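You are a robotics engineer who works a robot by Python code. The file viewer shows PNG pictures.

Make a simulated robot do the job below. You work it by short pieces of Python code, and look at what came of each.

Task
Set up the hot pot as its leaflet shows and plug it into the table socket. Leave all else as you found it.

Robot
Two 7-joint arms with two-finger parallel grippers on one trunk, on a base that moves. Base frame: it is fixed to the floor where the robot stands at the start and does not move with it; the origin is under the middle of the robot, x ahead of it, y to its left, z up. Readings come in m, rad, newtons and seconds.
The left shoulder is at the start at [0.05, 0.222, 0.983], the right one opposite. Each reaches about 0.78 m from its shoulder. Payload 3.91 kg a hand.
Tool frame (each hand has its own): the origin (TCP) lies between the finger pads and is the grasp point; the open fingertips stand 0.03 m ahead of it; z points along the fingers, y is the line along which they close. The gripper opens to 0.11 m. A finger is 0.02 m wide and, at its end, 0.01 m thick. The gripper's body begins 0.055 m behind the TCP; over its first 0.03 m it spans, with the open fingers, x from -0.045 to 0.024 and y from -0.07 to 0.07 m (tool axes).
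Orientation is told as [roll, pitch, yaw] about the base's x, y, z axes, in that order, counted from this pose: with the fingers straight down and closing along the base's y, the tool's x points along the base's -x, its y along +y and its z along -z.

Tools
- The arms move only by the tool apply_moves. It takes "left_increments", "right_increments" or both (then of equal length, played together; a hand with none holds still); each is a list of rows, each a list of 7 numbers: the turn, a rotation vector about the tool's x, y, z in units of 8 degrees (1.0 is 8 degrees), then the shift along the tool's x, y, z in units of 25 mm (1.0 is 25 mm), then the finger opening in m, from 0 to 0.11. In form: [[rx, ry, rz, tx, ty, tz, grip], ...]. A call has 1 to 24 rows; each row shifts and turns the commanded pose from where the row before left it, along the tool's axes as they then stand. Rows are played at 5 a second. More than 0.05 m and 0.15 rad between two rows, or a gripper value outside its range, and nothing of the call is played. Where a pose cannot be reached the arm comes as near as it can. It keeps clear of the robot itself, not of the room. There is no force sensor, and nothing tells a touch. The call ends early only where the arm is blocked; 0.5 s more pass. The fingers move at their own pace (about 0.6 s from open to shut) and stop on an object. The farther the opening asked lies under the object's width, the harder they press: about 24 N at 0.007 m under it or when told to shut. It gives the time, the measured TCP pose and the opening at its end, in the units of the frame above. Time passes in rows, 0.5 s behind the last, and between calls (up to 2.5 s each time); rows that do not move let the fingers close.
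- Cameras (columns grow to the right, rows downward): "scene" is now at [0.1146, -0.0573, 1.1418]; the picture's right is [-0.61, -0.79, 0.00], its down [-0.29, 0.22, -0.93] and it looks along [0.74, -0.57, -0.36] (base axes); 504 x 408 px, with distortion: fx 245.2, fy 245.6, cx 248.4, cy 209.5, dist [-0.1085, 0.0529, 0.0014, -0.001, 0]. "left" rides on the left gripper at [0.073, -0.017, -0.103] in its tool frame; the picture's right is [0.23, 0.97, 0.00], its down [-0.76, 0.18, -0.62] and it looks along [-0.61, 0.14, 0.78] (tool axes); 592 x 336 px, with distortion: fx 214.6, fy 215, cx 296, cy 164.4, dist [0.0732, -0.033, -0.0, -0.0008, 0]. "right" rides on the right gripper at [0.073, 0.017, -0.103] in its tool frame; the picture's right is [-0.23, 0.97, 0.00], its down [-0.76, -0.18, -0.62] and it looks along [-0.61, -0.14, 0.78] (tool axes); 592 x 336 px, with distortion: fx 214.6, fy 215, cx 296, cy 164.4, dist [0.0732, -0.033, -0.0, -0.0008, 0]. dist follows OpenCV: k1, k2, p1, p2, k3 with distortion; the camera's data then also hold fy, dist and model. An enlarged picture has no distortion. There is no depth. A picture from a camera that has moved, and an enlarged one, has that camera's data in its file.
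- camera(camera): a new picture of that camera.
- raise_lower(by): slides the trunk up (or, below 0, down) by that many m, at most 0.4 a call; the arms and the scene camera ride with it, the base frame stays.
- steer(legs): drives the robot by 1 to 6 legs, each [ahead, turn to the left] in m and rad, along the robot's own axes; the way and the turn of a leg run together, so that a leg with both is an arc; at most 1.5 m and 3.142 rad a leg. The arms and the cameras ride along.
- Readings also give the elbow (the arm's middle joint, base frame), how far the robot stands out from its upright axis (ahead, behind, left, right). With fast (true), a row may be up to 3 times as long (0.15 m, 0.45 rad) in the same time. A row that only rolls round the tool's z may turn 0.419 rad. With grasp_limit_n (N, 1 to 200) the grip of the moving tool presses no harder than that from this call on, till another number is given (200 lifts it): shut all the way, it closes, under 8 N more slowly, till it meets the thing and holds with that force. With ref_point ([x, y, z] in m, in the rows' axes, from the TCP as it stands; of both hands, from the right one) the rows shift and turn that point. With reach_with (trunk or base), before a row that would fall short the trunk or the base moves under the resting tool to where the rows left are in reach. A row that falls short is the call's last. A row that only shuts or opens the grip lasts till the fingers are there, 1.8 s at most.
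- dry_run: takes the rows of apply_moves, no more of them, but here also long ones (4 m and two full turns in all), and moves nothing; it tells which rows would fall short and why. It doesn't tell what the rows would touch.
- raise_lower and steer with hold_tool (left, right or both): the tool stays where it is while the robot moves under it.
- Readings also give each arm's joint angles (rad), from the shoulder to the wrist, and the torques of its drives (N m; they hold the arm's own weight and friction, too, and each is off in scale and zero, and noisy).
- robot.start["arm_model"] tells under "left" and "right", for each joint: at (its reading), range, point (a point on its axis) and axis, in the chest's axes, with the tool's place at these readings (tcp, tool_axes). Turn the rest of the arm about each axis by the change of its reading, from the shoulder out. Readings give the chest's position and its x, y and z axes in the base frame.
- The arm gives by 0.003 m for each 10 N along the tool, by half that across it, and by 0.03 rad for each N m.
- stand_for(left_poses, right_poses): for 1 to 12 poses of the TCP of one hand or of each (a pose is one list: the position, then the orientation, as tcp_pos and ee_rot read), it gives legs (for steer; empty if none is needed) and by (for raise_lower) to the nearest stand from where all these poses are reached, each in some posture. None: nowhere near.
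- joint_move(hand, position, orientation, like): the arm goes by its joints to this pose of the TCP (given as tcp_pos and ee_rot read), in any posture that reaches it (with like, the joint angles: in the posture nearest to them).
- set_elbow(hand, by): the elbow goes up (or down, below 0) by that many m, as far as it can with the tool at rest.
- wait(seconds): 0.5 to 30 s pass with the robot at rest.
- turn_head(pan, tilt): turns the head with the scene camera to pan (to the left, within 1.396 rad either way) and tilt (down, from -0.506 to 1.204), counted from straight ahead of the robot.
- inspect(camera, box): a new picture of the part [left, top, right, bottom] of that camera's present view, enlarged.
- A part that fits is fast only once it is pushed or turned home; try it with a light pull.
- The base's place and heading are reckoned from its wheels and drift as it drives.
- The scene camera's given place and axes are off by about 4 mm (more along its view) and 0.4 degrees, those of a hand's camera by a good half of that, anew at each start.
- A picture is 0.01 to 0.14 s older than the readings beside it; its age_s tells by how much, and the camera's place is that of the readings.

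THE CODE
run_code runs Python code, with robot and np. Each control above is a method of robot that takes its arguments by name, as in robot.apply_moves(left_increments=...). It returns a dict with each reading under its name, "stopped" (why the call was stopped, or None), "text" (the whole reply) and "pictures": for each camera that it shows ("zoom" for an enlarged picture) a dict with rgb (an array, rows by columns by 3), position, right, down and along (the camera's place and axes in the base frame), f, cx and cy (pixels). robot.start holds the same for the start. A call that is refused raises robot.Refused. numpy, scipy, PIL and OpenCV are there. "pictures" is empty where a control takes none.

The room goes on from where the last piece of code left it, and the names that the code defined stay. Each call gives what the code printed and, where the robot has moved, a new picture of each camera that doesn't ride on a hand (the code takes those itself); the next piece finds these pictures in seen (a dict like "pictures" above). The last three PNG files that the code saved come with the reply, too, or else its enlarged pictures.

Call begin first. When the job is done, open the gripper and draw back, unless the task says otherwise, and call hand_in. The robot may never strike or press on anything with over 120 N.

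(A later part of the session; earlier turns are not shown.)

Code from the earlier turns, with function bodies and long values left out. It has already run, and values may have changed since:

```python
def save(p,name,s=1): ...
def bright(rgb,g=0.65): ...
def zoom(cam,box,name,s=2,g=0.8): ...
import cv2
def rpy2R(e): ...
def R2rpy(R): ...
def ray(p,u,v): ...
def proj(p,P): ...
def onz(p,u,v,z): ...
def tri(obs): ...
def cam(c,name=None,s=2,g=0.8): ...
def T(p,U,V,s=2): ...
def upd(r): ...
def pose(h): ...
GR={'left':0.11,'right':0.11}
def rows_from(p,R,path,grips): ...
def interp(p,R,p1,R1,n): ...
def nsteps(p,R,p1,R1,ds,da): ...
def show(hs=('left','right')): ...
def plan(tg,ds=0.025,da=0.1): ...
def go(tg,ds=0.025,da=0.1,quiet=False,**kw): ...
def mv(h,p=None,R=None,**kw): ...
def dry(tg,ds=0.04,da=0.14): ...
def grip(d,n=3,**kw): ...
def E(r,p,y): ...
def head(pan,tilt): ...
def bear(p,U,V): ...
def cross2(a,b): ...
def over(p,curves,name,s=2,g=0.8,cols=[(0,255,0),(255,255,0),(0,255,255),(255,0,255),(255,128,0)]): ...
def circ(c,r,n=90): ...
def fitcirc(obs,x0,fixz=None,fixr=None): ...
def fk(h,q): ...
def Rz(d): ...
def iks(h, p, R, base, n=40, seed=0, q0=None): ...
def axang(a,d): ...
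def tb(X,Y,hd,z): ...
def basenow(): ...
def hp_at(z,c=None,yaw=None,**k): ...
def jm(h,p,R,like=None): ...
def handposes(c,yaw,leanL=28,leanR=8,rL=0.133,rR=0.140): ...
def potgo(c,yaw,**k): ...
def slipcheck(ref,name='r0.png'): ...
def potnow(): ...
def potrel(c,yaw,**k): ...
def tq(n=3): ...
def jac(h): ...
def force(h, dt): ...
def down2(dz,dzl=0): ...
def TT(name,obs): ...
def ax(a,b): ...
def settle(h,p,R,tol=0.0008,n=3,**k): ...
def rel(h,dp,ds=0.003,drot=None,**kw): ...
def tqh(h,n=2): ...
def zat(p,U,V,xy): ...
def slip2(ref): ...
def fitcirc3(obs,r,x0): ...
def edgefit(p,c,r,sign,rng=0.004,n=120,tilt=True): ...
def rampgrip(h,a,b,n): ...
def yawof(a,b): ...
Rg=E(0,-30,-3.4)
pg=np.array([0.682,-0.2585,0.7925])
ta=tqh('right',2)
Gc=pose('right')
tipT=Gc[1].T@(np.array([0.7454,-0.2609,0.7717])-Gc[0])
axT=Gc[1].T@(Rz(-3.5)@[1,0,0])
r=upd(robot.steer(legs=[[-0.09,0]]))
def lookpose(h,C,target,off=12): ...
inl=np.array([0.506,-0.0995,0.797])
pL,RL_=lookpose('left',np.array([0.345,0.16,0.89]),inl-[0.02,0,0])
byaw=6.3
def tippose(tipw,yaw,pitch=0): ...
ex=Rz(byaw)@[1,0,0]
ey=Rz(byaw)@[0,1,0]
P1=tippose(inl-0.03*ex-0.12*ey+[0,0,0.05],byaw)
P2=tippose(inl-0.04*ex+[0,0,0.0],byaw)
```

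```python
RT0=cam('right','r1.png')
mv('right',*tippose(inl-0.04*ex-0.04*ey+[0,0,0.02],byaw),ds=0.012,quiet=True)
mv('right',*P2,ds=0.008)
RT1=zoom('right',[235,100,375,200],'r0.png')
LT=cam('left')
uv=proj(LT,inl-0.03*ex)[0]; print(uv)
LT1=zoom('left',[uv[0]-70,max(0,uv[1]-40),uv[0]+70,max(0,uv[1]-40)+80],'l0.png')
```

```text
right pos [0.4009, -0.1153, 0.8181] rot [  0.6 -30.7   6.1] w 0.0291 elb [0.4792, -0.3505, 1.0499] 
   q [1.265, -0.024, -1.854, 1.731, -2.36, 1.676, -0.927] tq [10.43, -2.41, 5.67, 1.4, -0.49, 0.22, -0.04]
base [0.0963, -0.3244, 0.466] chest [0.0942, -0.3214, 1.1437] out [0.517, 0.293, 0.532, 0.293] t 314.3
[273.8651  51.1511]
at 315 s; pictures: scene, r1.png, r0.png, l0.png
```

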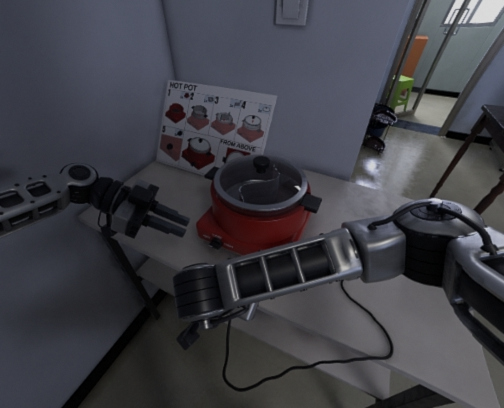

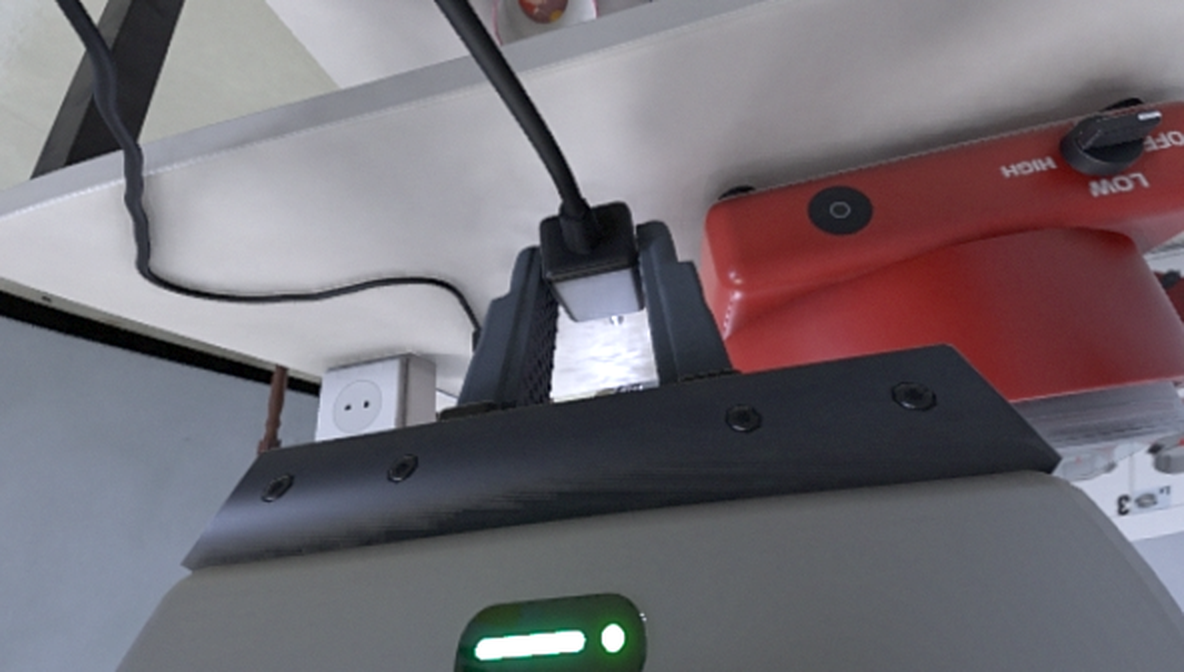

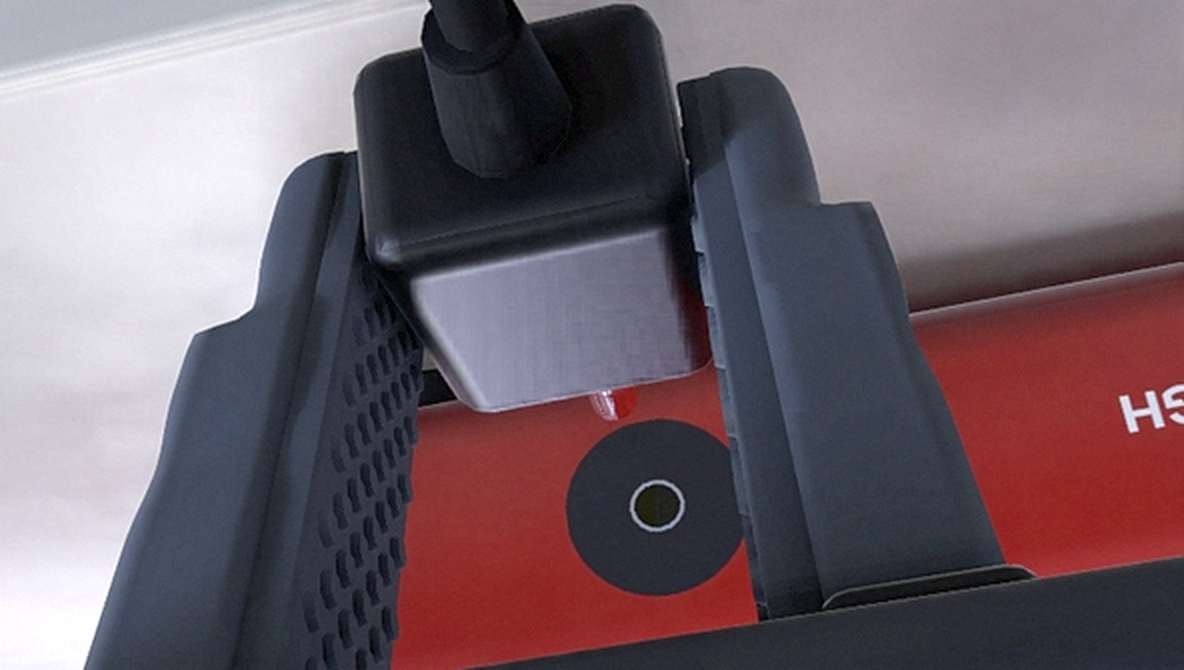

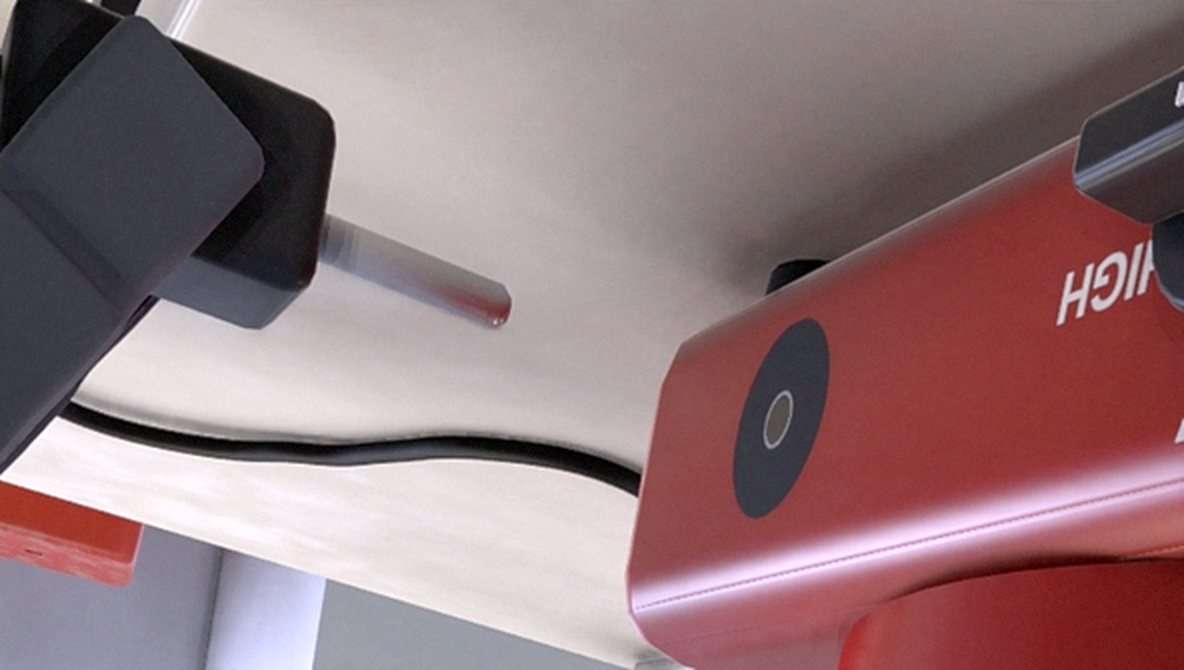

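```python
hole=TT('hole',[T(RT1,657,506),T(LT1,778,419)]); tipw=TT('tip',[T(RT1,613,403),T(LT1,503,308)])
print('hole by right only',tri([T(RT1,657,506),T(RT0,840,210)]))
print('offset (along,left,up) mm',np.array([ex,ey,[0,0,1]])@(hole-tipw)*1000)
p,R=pose('right'); print('tip by model',p+R@tipT,'axis',R@axT)
# pin pitch from the left view: intersect with the vertical plane through the tip
def onplane(o,P,n): a,d=ray(*o); return a+d*np.dot(P-a,n)/np.dot(d,n)
a=onplane(T(LT1,326,238),tipw,ey); b=onplane(T(LT1,480,299),tipw,ey); d=b-a; print('pin pitch up',np.degrees(np.arctan2(d[2],d@ex)),np.linalg.norm(tipw-a))
# face yaw from the base's lower edge
print('face yaw',yawof(onz(*T(RT0,1130,112),0.768),onz(*T(RT0,725,200),0.768))+90, yawof(onz(*T(LT1,1075,137),0.768),onz(*T(LT1,690,340),0.768))+90)
```

```text
hole [ 0.5093 -0.1027  0.798 ] [0.0003, 0.0003]
tip [ 0.4634 -0.1083  0.7975] [0.0002, 0.0002]
hole by right only (array([ 0.5083, -0.1025,  0.7985]), [0.0005, 0.0005])
offset (along,left,up) mm [46.2108  0.5294  0.4838]
tip by model [ 0.4648 -0.1061  0.7959] axis [0.9936 0.1127 0.003 ]
pin pitch up 0.14496153981323096 0.026064757993200113
face yaw 5.4313677171195565 7.152386906283965
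at 315 s; pictures: none, as the robot has not moved
```

```python
rel('right',0.039*ex+0.0005*ey+[0,0,0.0005],ds=0.005)
RT2=zoom('right',[270,130,340,180],'r0.png')
uv=proj(LT,hole-0.01*ex)[0]
LT2=zoom('left',[uv[0]-45,uv[1]-26,uv[0]+45,uv[1]+26],'l0.png')
```

```text
at 317 s; pictures: scene, r0.png, l0.png
```

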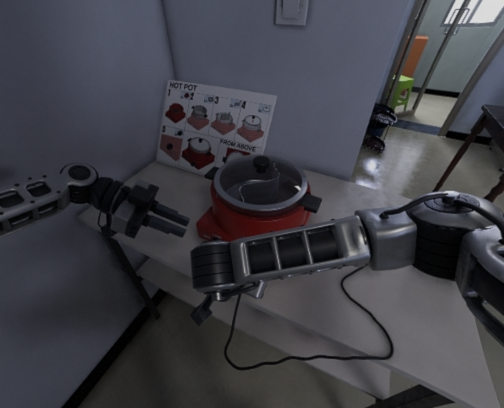

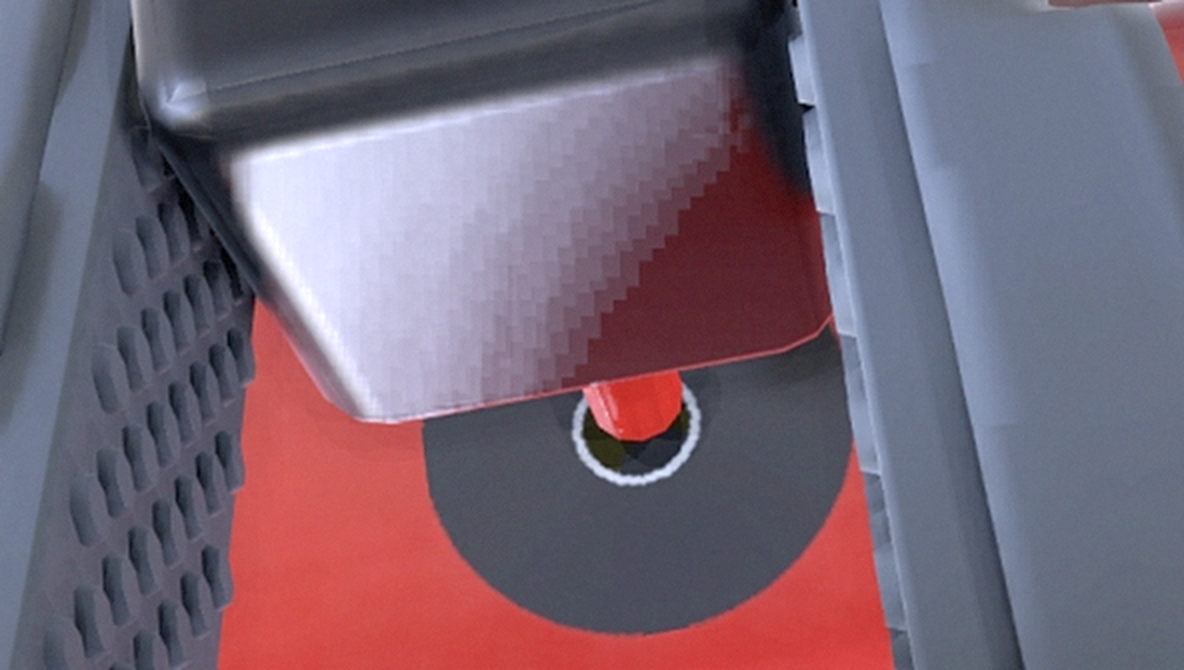

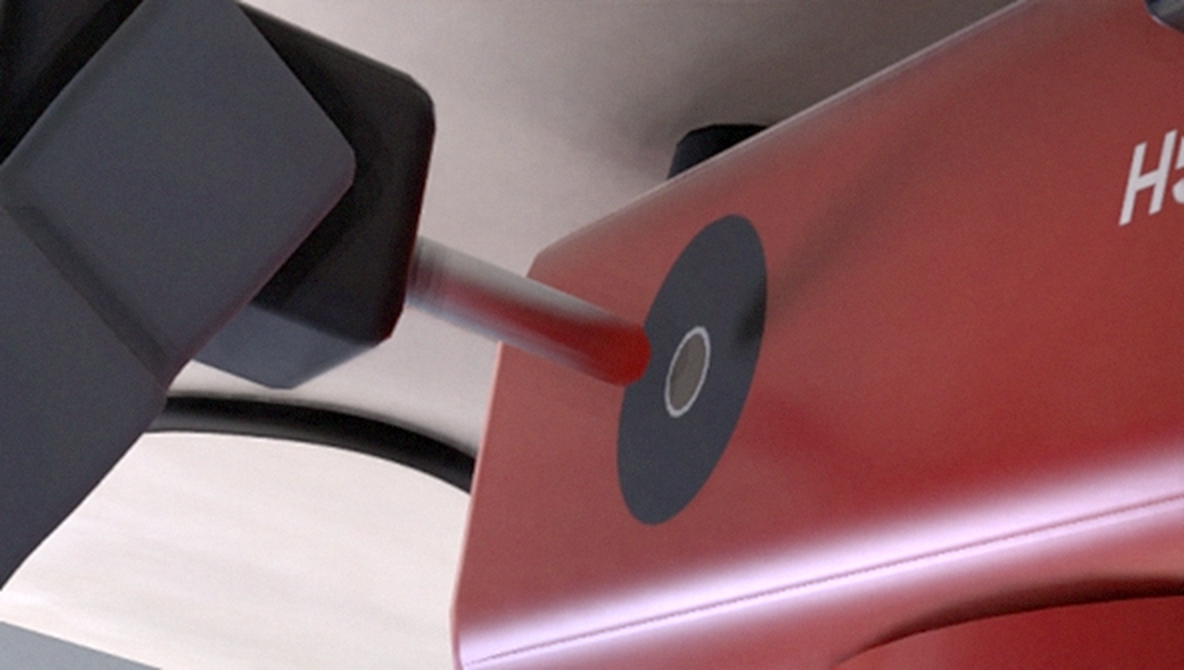

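```python
hole=TT('hole',[T(RT2,636,427),T(LT2,688,372)]); tipw=TT('tip',[T(RT2,635,407),T(LT2,639,360)])
B=np.array([ex,ey,[0,0,1]]); off=B@(hole-tipw); print('offset mm',off*1000)
rel('right',0.002*ex+off[1]*ey+[0,0,off[2]],ds=0.002); ti0=tqh('right',3); pstart=pose('right')[0]
for k in range(4):
    rel('right',0.003*ex,ds=0.002); f=B@force('right',tqh('right',2)-ti0); print(B@(pose('right')[0]-pstart)*1000,f)
    if f[0]>6: break
RT3=zoom('right',[270,130,340,180],'r0.png')
LT3=zoom('left',[uv[0]-45,uv[1]-26,uv[0]+45,uv[1]+26],'l0.png')
```

```text
hole [ 0.5088 -0.1012  0.7991] [0.0002, 0.0002]
tip [ 0.5029 -0.1012  0.8   ] [0.0002, 0.0002]
offset mm [ 5.8474 -0.6716 -0.8785]
[ 1.336   0.2549 -3.2   ] [ 0.1561 -0.1171 -0.0802]
[ 5.1247 -0.9682 -1.6   ] [ 0.1318 -0.1699  0.0227]
[ 7.4767 -0.6242 -0.8   ] [ 0.3664 -0.7456 -1.0275]
[11.5622 -0.0692 -1.9   ] [ 0.3354  0.2077 -1.1293]
at 326 s; pictures: scene, r0.png, l0.png
```

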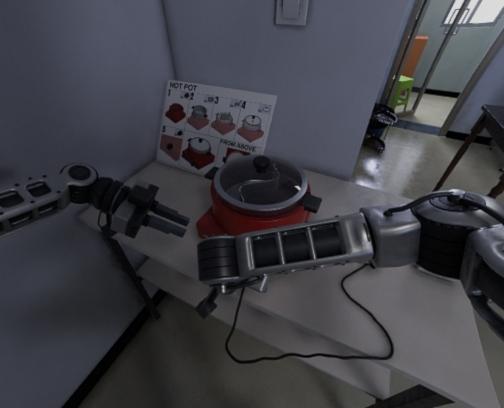

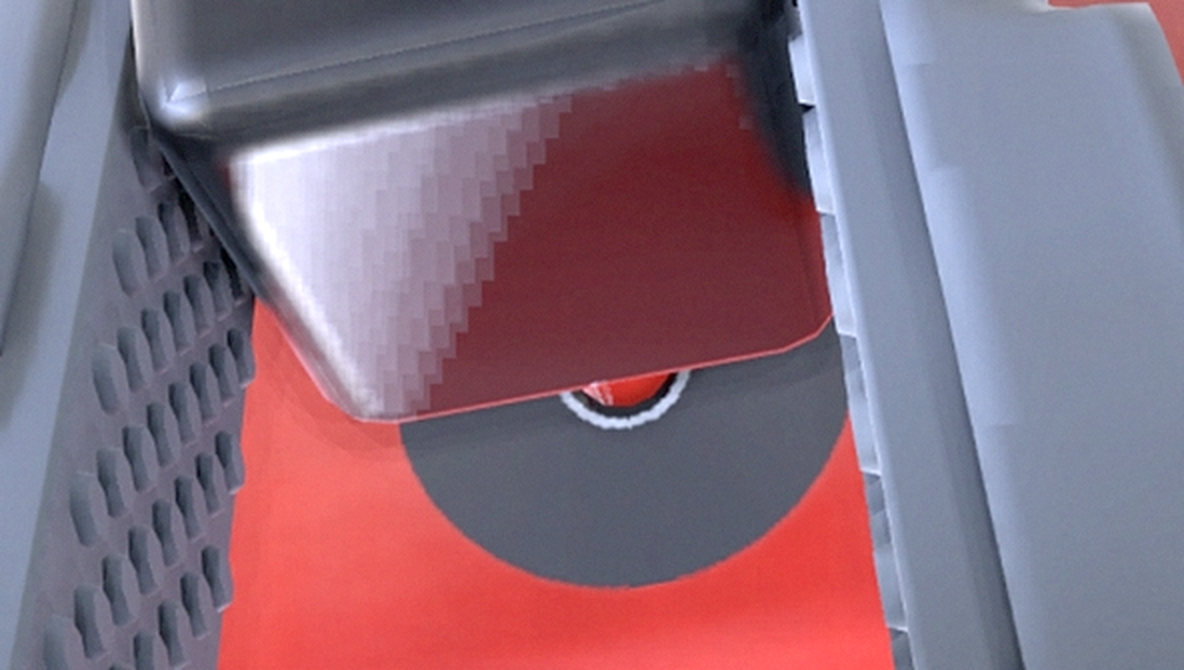

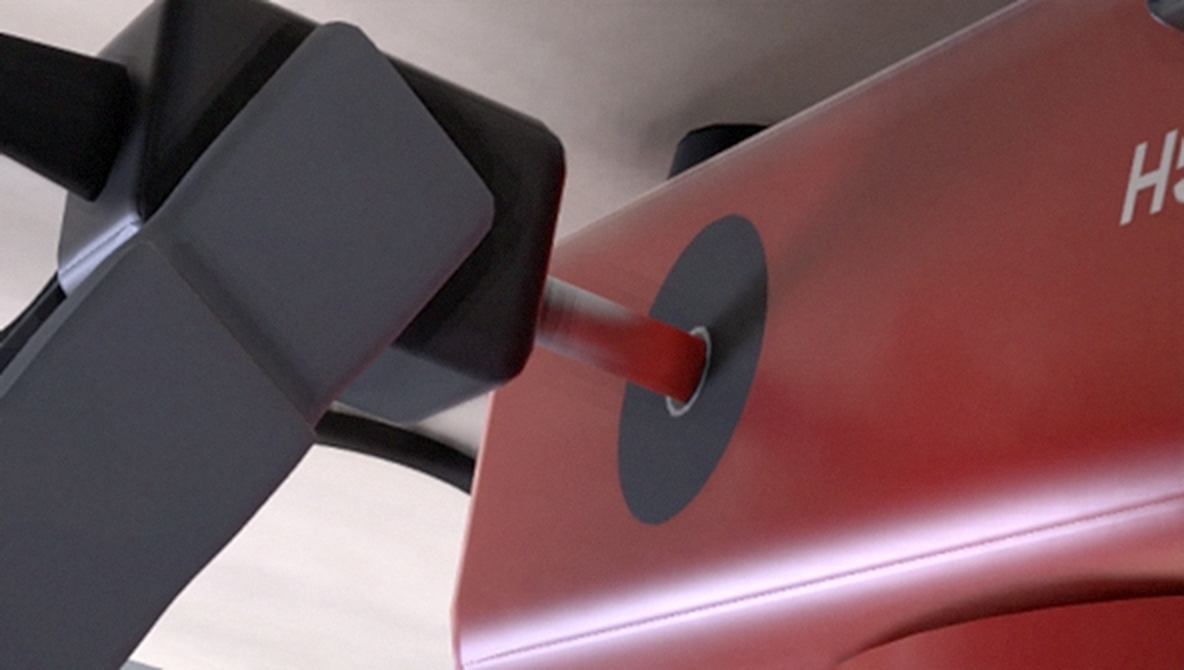

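```python
rel('right',0.003*ex+[0,0,0.0004],ds=0.002)
for k in range(9):
    rel('right',(0.003 if k<5 else 0.0015)*ex,ds=0.002); f=B@force('right',tqh('right',2)-ti0); print(B@(pose('right')[0]-pstart)*1000,f)
    if f[0]>7: break
RT3=zoom('right',[235,100,375,200],'r0.png')
LT3=zoom('left',[uv[0]-45,uv[1]-26,uv[0]+45,uv[1]+26],'l0.png')
```

```text
[14.6977  0.9932 -0.3   ] [ 4.7096  2.1787 -1.6768]
[16.8076  0.056  -1.5   ] [ 3.5126  3.2108 -1.0717]
[20.7396 -0.7806 -0.8   ] [ 4.0791  1.8301 -0.5269]
[20.5292  0.0475 -0.4   ] [ 8.0062  0.8465 -0.7983]
at 333 s; pictures: scene, r0.png, l0.png
```

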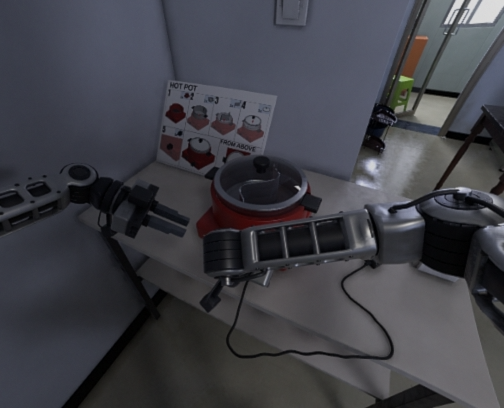

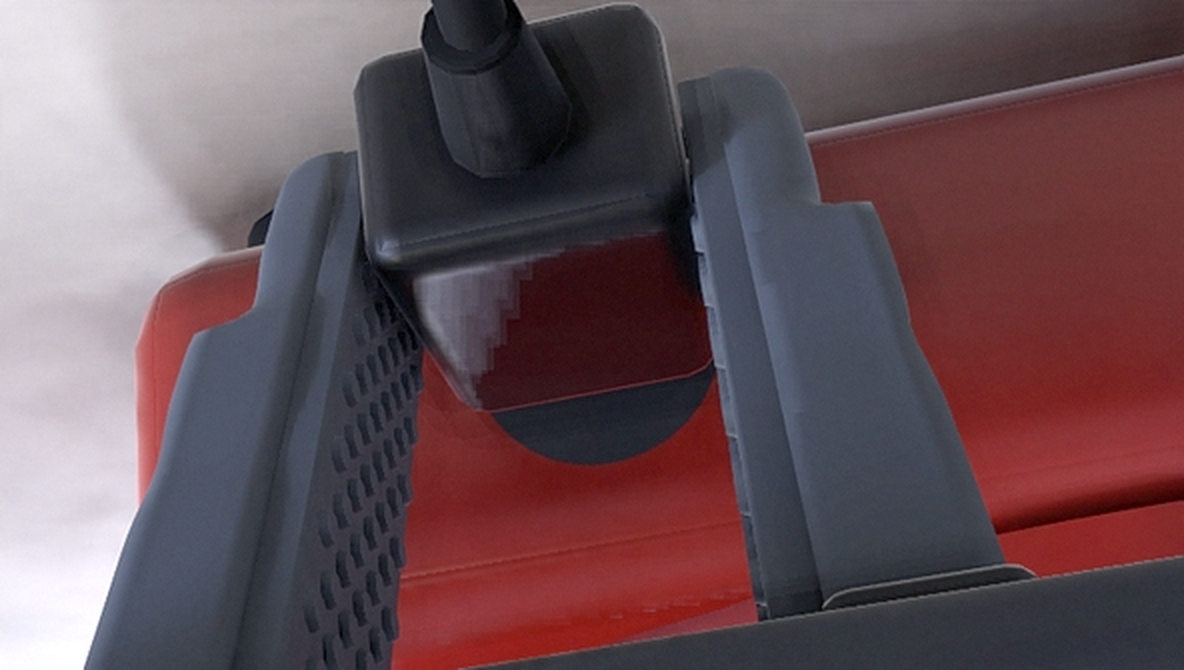

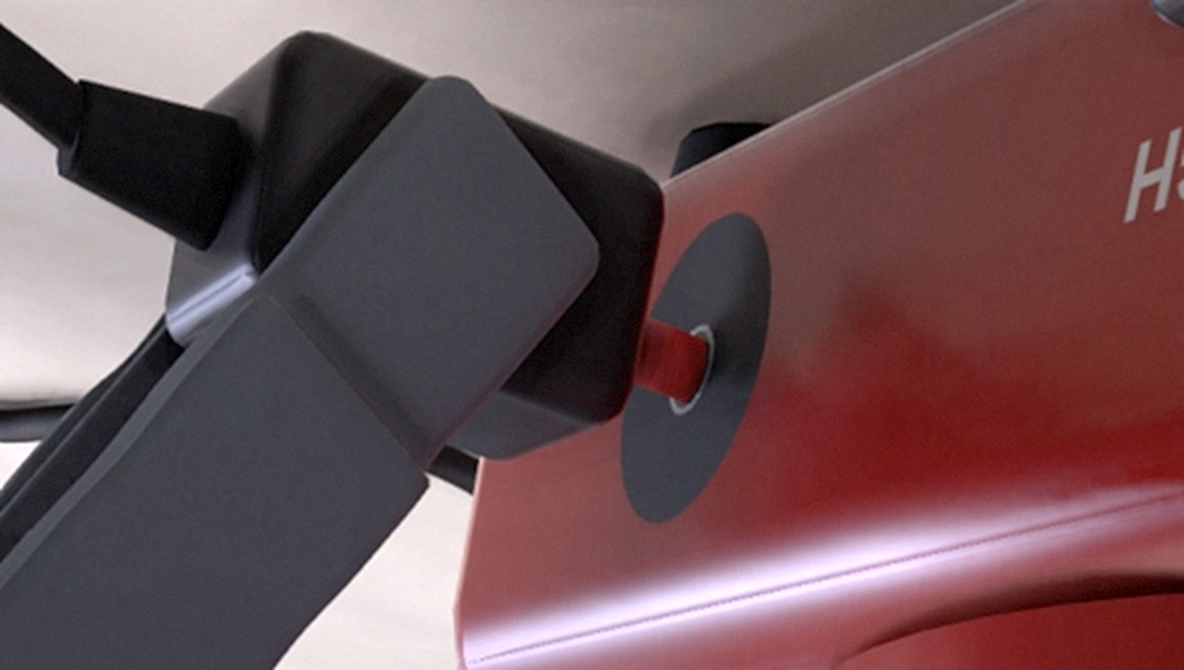

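```python
box=[uv[0]-45,uv[1]-26,uv[0]+45,uv[1]+26]
def track(ref,cur,roi):
    f=lambda p: cv2.cvtColor(p['rgb'],cv2.COLOR_RGB2GRAY)
    x0,y0,x1,y1=roi; m=cv2.matchTemplate(f(cur),f(ref)[y0:y1,x0:x1],cv2.TM_CCOEFF_NORMED); _,v,_,l=cv2.minMaxLoc(m); return l[0]-x0,l[1]-y0,round(v,2)
for k in range(9):
    rel('right',0.002*ex,ds=0.002); f=B@force('right',tqh('right',2)-ti0)
    LT4=zoom('left',box,'l0.png'); tr=track(LT2,LT4,(335,55,400,100)); tc=track(LT3,LT4,(20,25,170,130))
    print(B@(pose('right')[0]-pstart)*1000,f,tr,tc)
    if f[0]>16 or tr[0]>8: break
RT3=zoom('right',[235,100,375,200],'r0.png')
```

```text
[22.6617 -1.5964 -0.1   ] [10.3889  2.34   -2.8882] (2, -1, 0.98) (6, 1, 1.0)
[25.996 -0.556 -0.8  ] [ 9.5514  2.2314 -2.1351] (4, -2, 0.95) (22, 7, 1.0)
[26.118  -1.2737 -1.    ] [ 9.9648  2.8759 -0.8457] (4, -2, 0.94) (31, 12, 0.99)
[30.4572 -0.2437 -0.6   ] [10.0188  4.3249 -0.6869] (4, -2, 0.93) (41, 15, 0.99)
[31.3743 -1.0492 -0.8   ] [ 9.3585  3.3992 -0.2844] (4, -2, 0.93) (50, 19, 0.99)
[32.2237  0.2656  0.5   ] [ 9.9326  2.8639 -0.466 ] (4, -2, 0.93) (58, 23, 0.99)
[34.2788 -1.1686 -0.8   ] [11.9246  3.105  -0.0142] (4, -2, 0.93) (61, 24, 0.99)
[34.2788 -1.1686 -0.7   ] [16.6967  4.0718 -1.3632] (6, -3, 0.93) (62, 24, 0.99)
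at 345 s; pictures: scene, l0.png, r0.png
```

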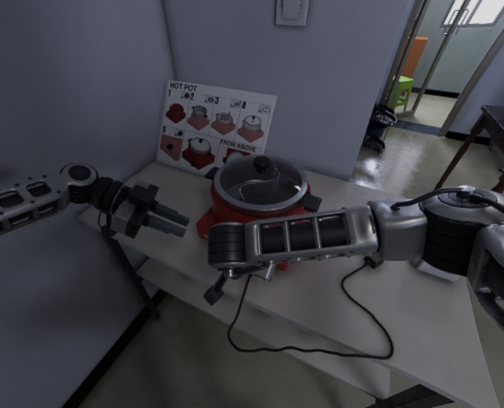

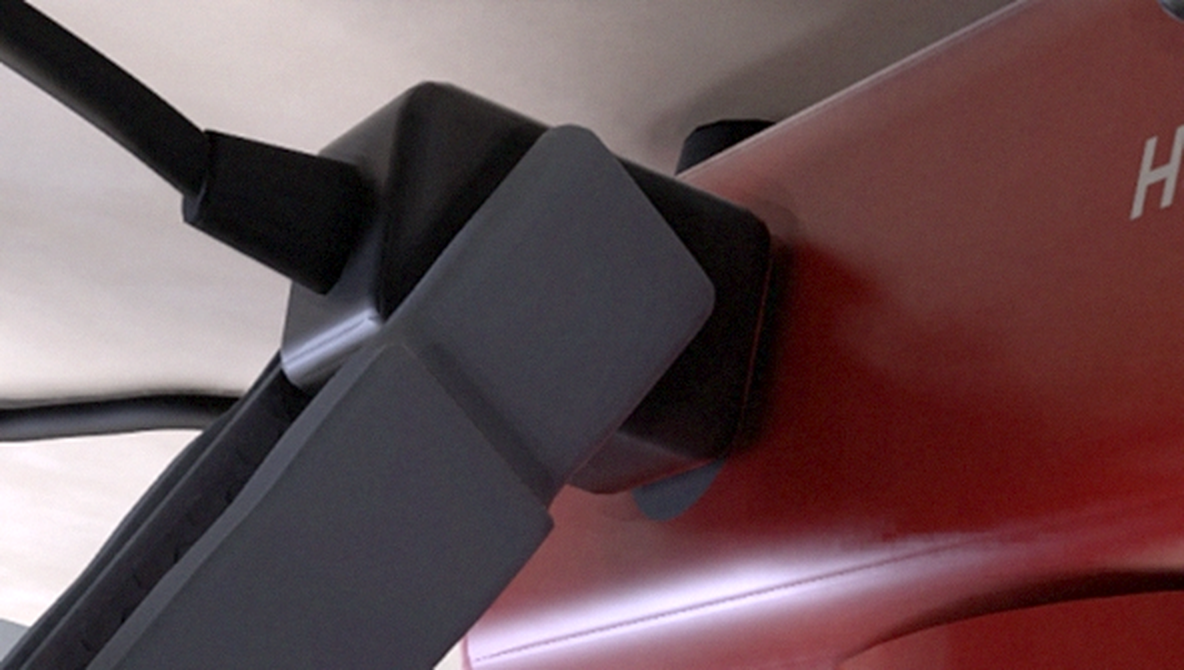

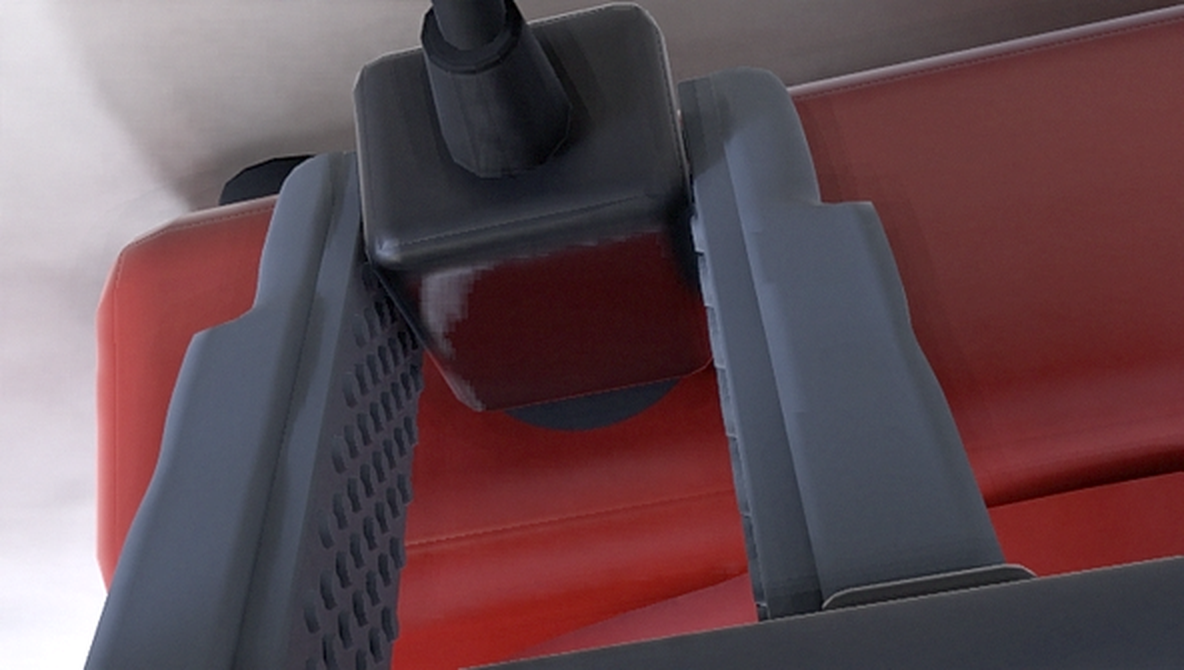

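```python
for k in range(7):
    rel('right',-0.0015*ex-(0.0003*ey if k<3 else 0),ds=0.002); f=B@force('right',tqh('right',2)-ti0)
    LT5=zoom('left',box,'l0.png'); print(B@(pose('right')[0]-pstart)*1000,f,track(LT2,LT5,(335,55,400,100)),track(LT3,LT5,(20,25,170,130)))
    if f[0]<-2.0: break
rel('right',0.002*ex,ds=0.002); print(B@force('right',tqh('right',2)-ti0))
rampgrip('right',0.023,0.055,9)
p,R=pose('right'); mv('right',p-R[:,2]*0.03+[0,0,0.02],ds=0.006,quiet=True)
p,R=pose('right'); mv('right',p+[-0.02,-0.03,0.04],ds=0.012)
LT5=zoom('left',box,'l0.png'); print(track(LT2,LT5,(335,55,400,100)),track(LT3,LT5,(20,25,120,130)))
RU=cam('right','r0.png')
```

```text
[34.2788 -1.1686 -0.7   ] [14.7962  2.6242 -0.1699] (4, -2, 0.94) (61, 24, 0.99)
[34.2568 -1.3674 -0.8   ] [11.7571  0.3487  0.7768] (4, -2, 0.94) (60, 24, 0.99)
[34.2568 -1.3674 -0.8   ] [9.7777 0.6432 0.0252] (4, -2, 0.93) (60, 24, 0.99)
[34.2568 -1.3674 -1.    ] [ 5.8194 -0.42    0.8472] (2, -1, 0.93) (59, 24, 0.99)
[34.1574 -1.3564 -1.1   ] [ 2.2686 -2.5541  0.4343] (1, 0, 0.93) (58, 23, 0.99)
[34.058  -1.3455 -1.3   ] [-0.2579 -2.4017  0.2092] (1, 0, 0.92) (57, 22, 0.99)
[34.6209 -0.804  -0.3   ] [-2.4518 -1.8237 -0.2394] (1, 0, 0.92) (58, 21, 0.99)
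[ 0.3889 -0.1932 -0.6489]
0.0547
right pos [0.4402, -0.1394, 0.9042] rot [  0.4 -30.9   6.1] w 0.0547 elb [0.5105, -0.3844, 1.1013] 
   q [1.435, 0.133, -1.719, 1.909, -2.208, 1.752, -1.004] tq [11.77, -1.17, 5.43, 0.45, -0.33, 0.32, -0.03]
base [0.0963, -0.3245, 0.466] chest [0.0935, -0.3232, 1.1459] out [0.517, 0.293, 0.532, 0.3] t 362.5
(2, 0, 0.91) (59, 21, 0.98)
at 362 s; pictures: scene, l0.png, r0.png
```

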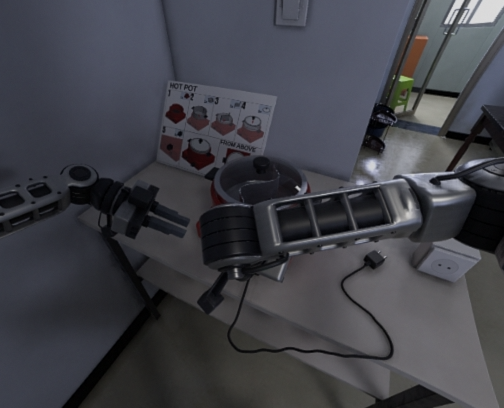

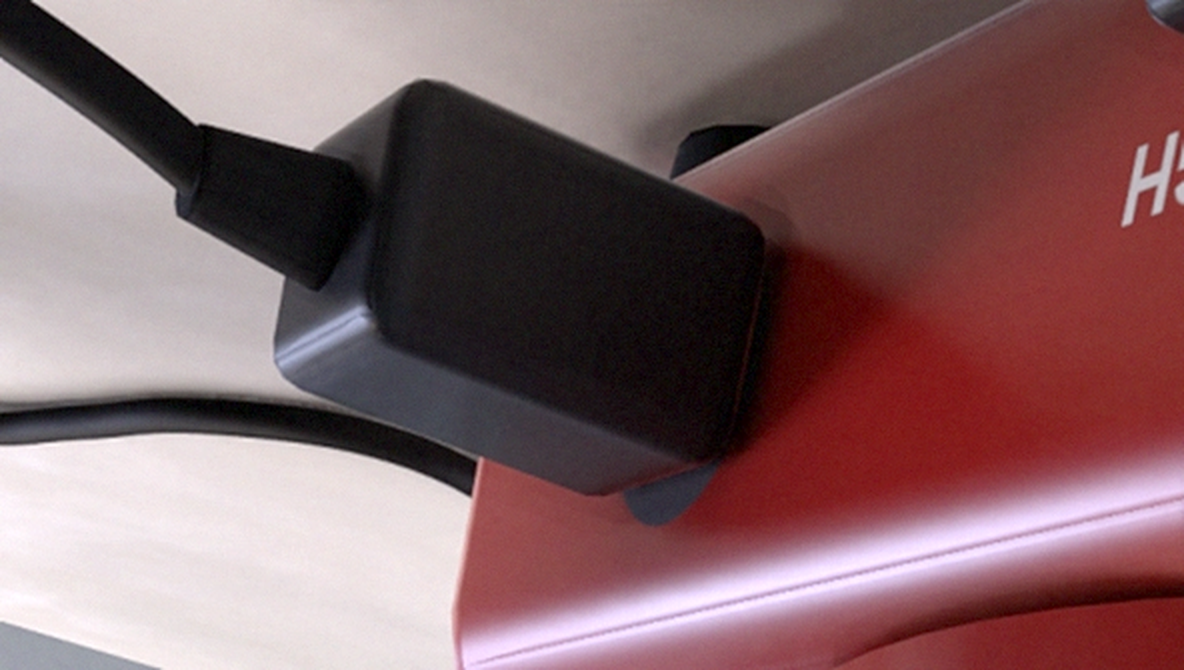

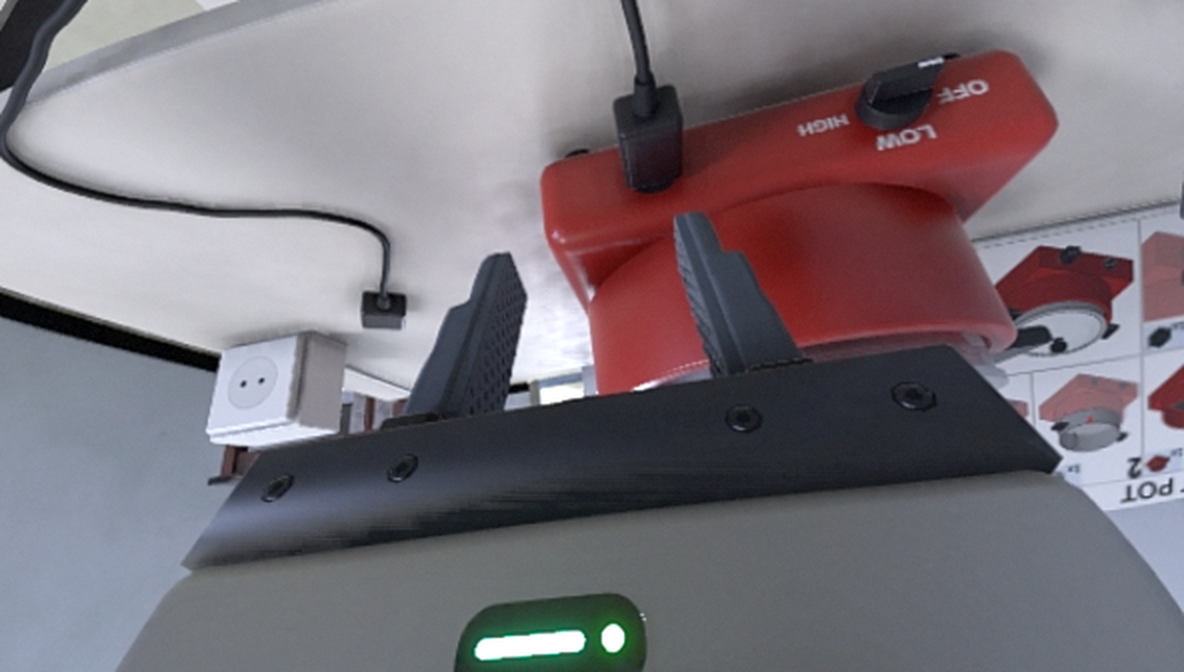

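```python
J4=zoom('scene',[345,228,415,285],'h1.png')
GR['right']=0.062
mv('right',[0.46,-0.22,0.97],E(0,-30,0),quiet=True)
```

```text
at 364 s; pictures: scene, h1.png
```

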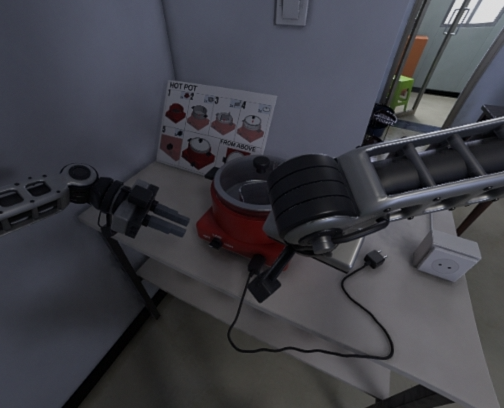

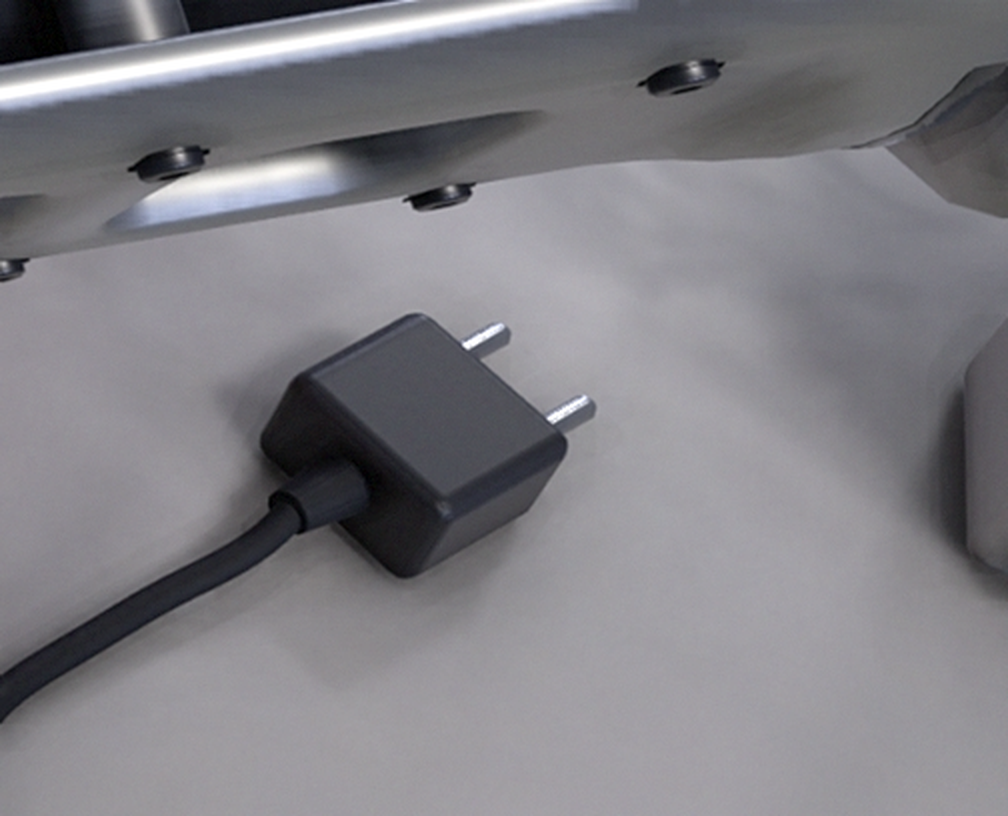

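```python
a=onz(*T(J4,507,331),0.768); b=onz(*T(J4,593,404),0.768); c=onz(*T(J4,288,510),0.768); m=(a+b)/2; yw=yawof(c,m); print(a,b,c,yw)
pcn=np.mean([onz(*T(J4,*q),0.779) for q in [(300,378),(418,314),(566,438),(444,508)]],0); print(pcn)
Rg=E(0,-20,yw); cc=np.array([pcn[0]+0.004,pcn[1]-0.002,0.7715]); pg=cc-Rg[:,2]*0.022
dry({'right':(pg-Rg[:,2]*0.10,Rg)})
mv('right',[0.60,-0.33,0.95],Rg,quiet=True)
mv('right',pg-Rg[:,2]*0.10+Rg[:,1]*0.03,Rg,ds=0.015,quiet=True)
RV0=zoom('right',[190,30,370,170],'r1.png')
mv('right',pg-Rg[:,2]*0.045,Rg,ds=0.01)
RV1=zoom('right',[215,60,395,190],'r0.png')
```

```text
[ 0.7053 -0.3491  0.768 ] [ 0.6959 -0.366   0.768 ] [ 0.641 -0.323  0.768] -30.10503272234918
[ 0.6682 -0.3387  0.779 ]
every row is in reach
right pos [0.6503, -0.3301, 0.8353] rot [ -0.1 -20.1 -30.1] w 0.0617 elb [0.5303, -0.5567, 1.1141] 
   q [1.466, 0.733, -1.859, 1.642, -2.012, 1.363, -1.119] tq [12.63, 0.51, 5.41, 0.07, -0.25, 0.06, -0.08]
base [0.0963, -0.3245, 0.466] chest [0.0939, -0.3235, 1.1435] out [0.542, 0.293, 0.532, 0.477] t 369.3
at 369 s; pictures: scene, r1.png, r0.png
```

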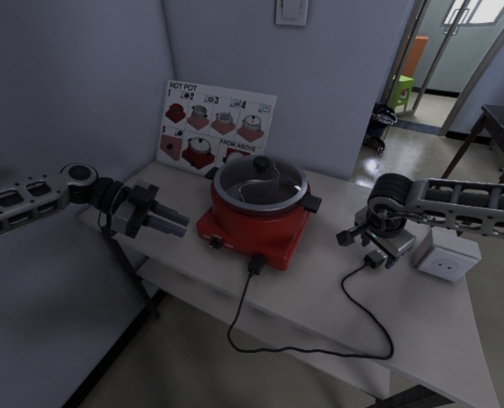

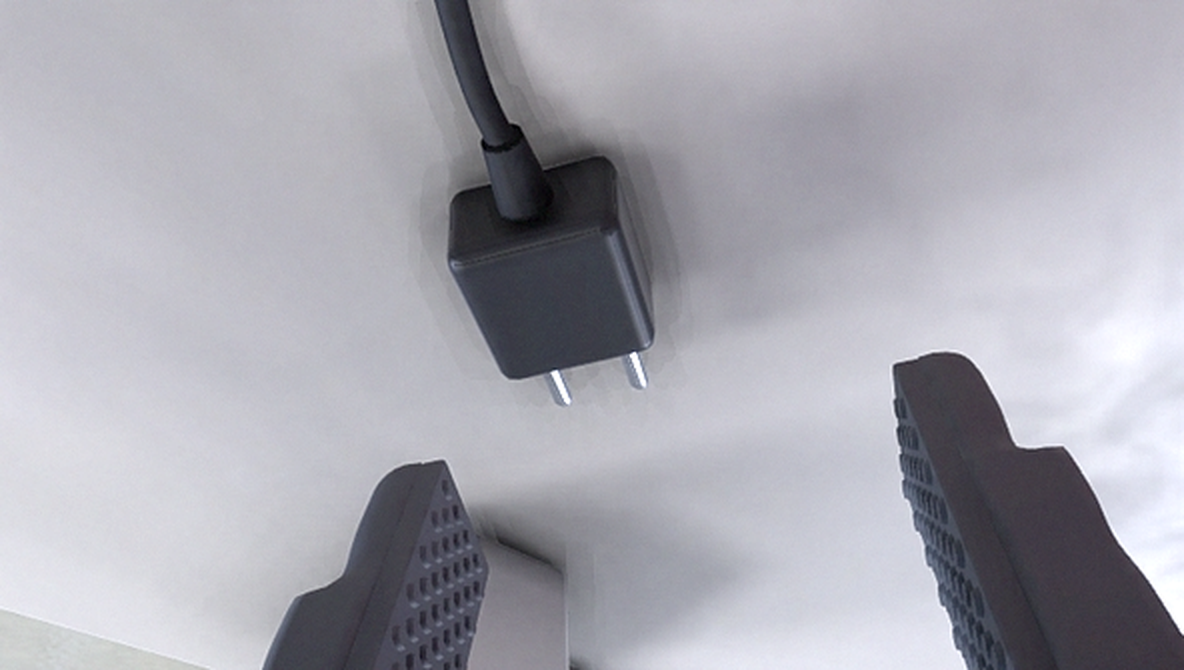

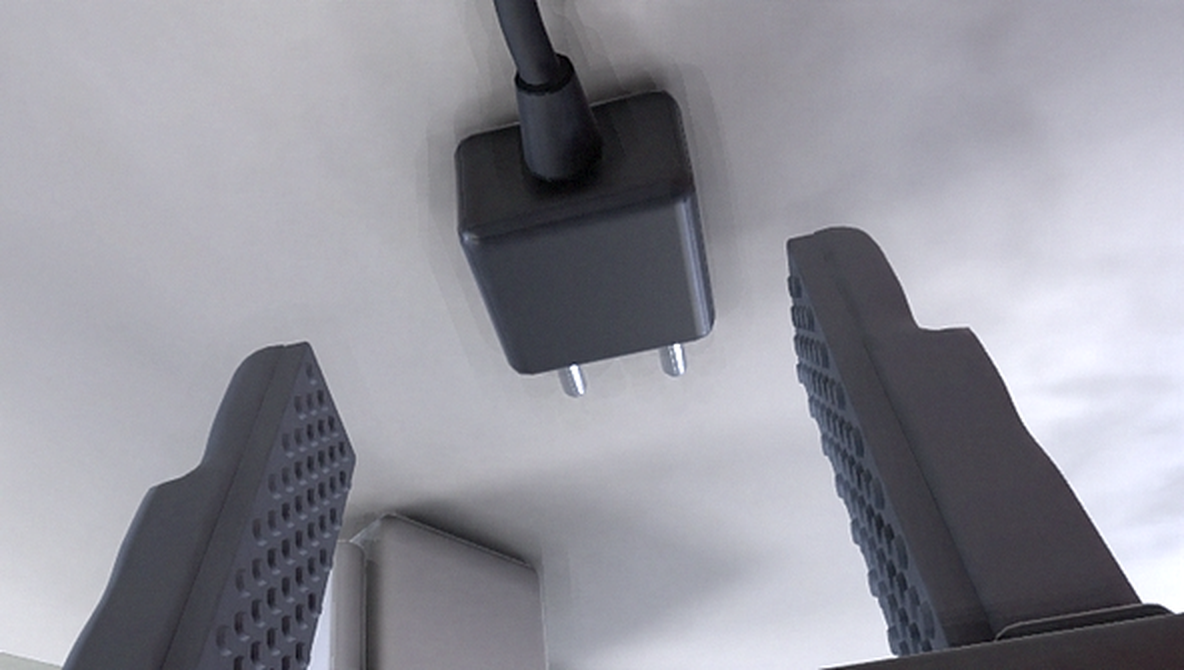

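```python
TT('tipL',[T(RV0,639,383),T(RV1,676,369)]); TT('tipR',[T(RV0,563,399),T(RV1,576,390)]); TT('relief',[T(RV0,503,139),T(RV1,543,75)])
a=onz(*T(RV1,676,369),0.772); b=onz(*T(RV1,576,390),0.772); c=onz(*T(RV1,543,75),0.772); m=(a+b)/2; yw=yawof(c,m); print(a,b,c,yw,yawof(b,a)-90)
pcn=np.mean([onz(*T(RV1,*q),0.7825) for q in [(468,238),(688,195),(708,334),(520,372)]],0); print(pcn, np.linalg.norm((m-pcn)[:2]))
Rg=E(0,-20,yw); u=Rz(yw)@[1,0,0]; v=Rz(yw)@[0,1,0]
pg=np.array([pcn[0],pcn[1],0.772])-0.003*u-0.0012*v-Rg[:,2]*0.022; print(pg)
mv('right',pg+[0,0,0.008],Rg,ds=0.006,quiet=True); ta=tqh('right',2)
mv('right',pg+[0,0,0.0005],Rg,ds=0.003); print(force('right',tqh('right',2)-ta))
RW0=zoom('right',[235,90,375,190],'r1.png')
rampgrip('right',0.056,0.028,7); grip({'right':0.0},n=4)
Gp=pose('right'); print(Gp[0],np.degrees(R2rpy(Gp[1])))
RW1=zoom('right',[235,90,375,190],'r0.png')
```

```text
tipL [ 0.7129 -0.3481  0.7696] [0.0002, 0.0002]
tipR [ 0.7033 -0.3649  0.7696] [0.0005, 0.0005]
relief [ 0.6519 -0.3259  0.7622] [0.0, 0.0]
[ 0.7105 -0.3468  0.772 ] [ 0.7011 -0.3636  0.772 ] [ 0.6462 -0.3217  0.772 ] -29.363631136169392 -29.221299231789025
[ 0.6745 -0.3374  0.7825] 0.035990008029928904
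[ 0.6647 -0.3333  0.7927]
right pos [0.6658, -0.3338, 0.7929] rot [ -0.1 -20.  -29.2] w 0.0617 elb [0.5293, -0.5486, 1.0928] 
   q [1.388, 0.696, -1.88, 1.518, -2.054, 1.26, -1.166] tq [13.27, 0.44, 5.63, 0.15, -0.29, 0.18, -0.05]
base [0.0963, -0.3245, 0.466] chest [0.0938, -0.3234, 1.1435] out [0.553, 0.293, 0.532, 0.469] t 373.3
[-0.4574  0.3685  0.726 ]
0.0349
{'right': 0.0349} None
[ 0.6646 -0.3336  0.7927] [  0.2865 -20.1681 -29.6219]
at 377 s; pictures: scene, r1.png, r0.png
```

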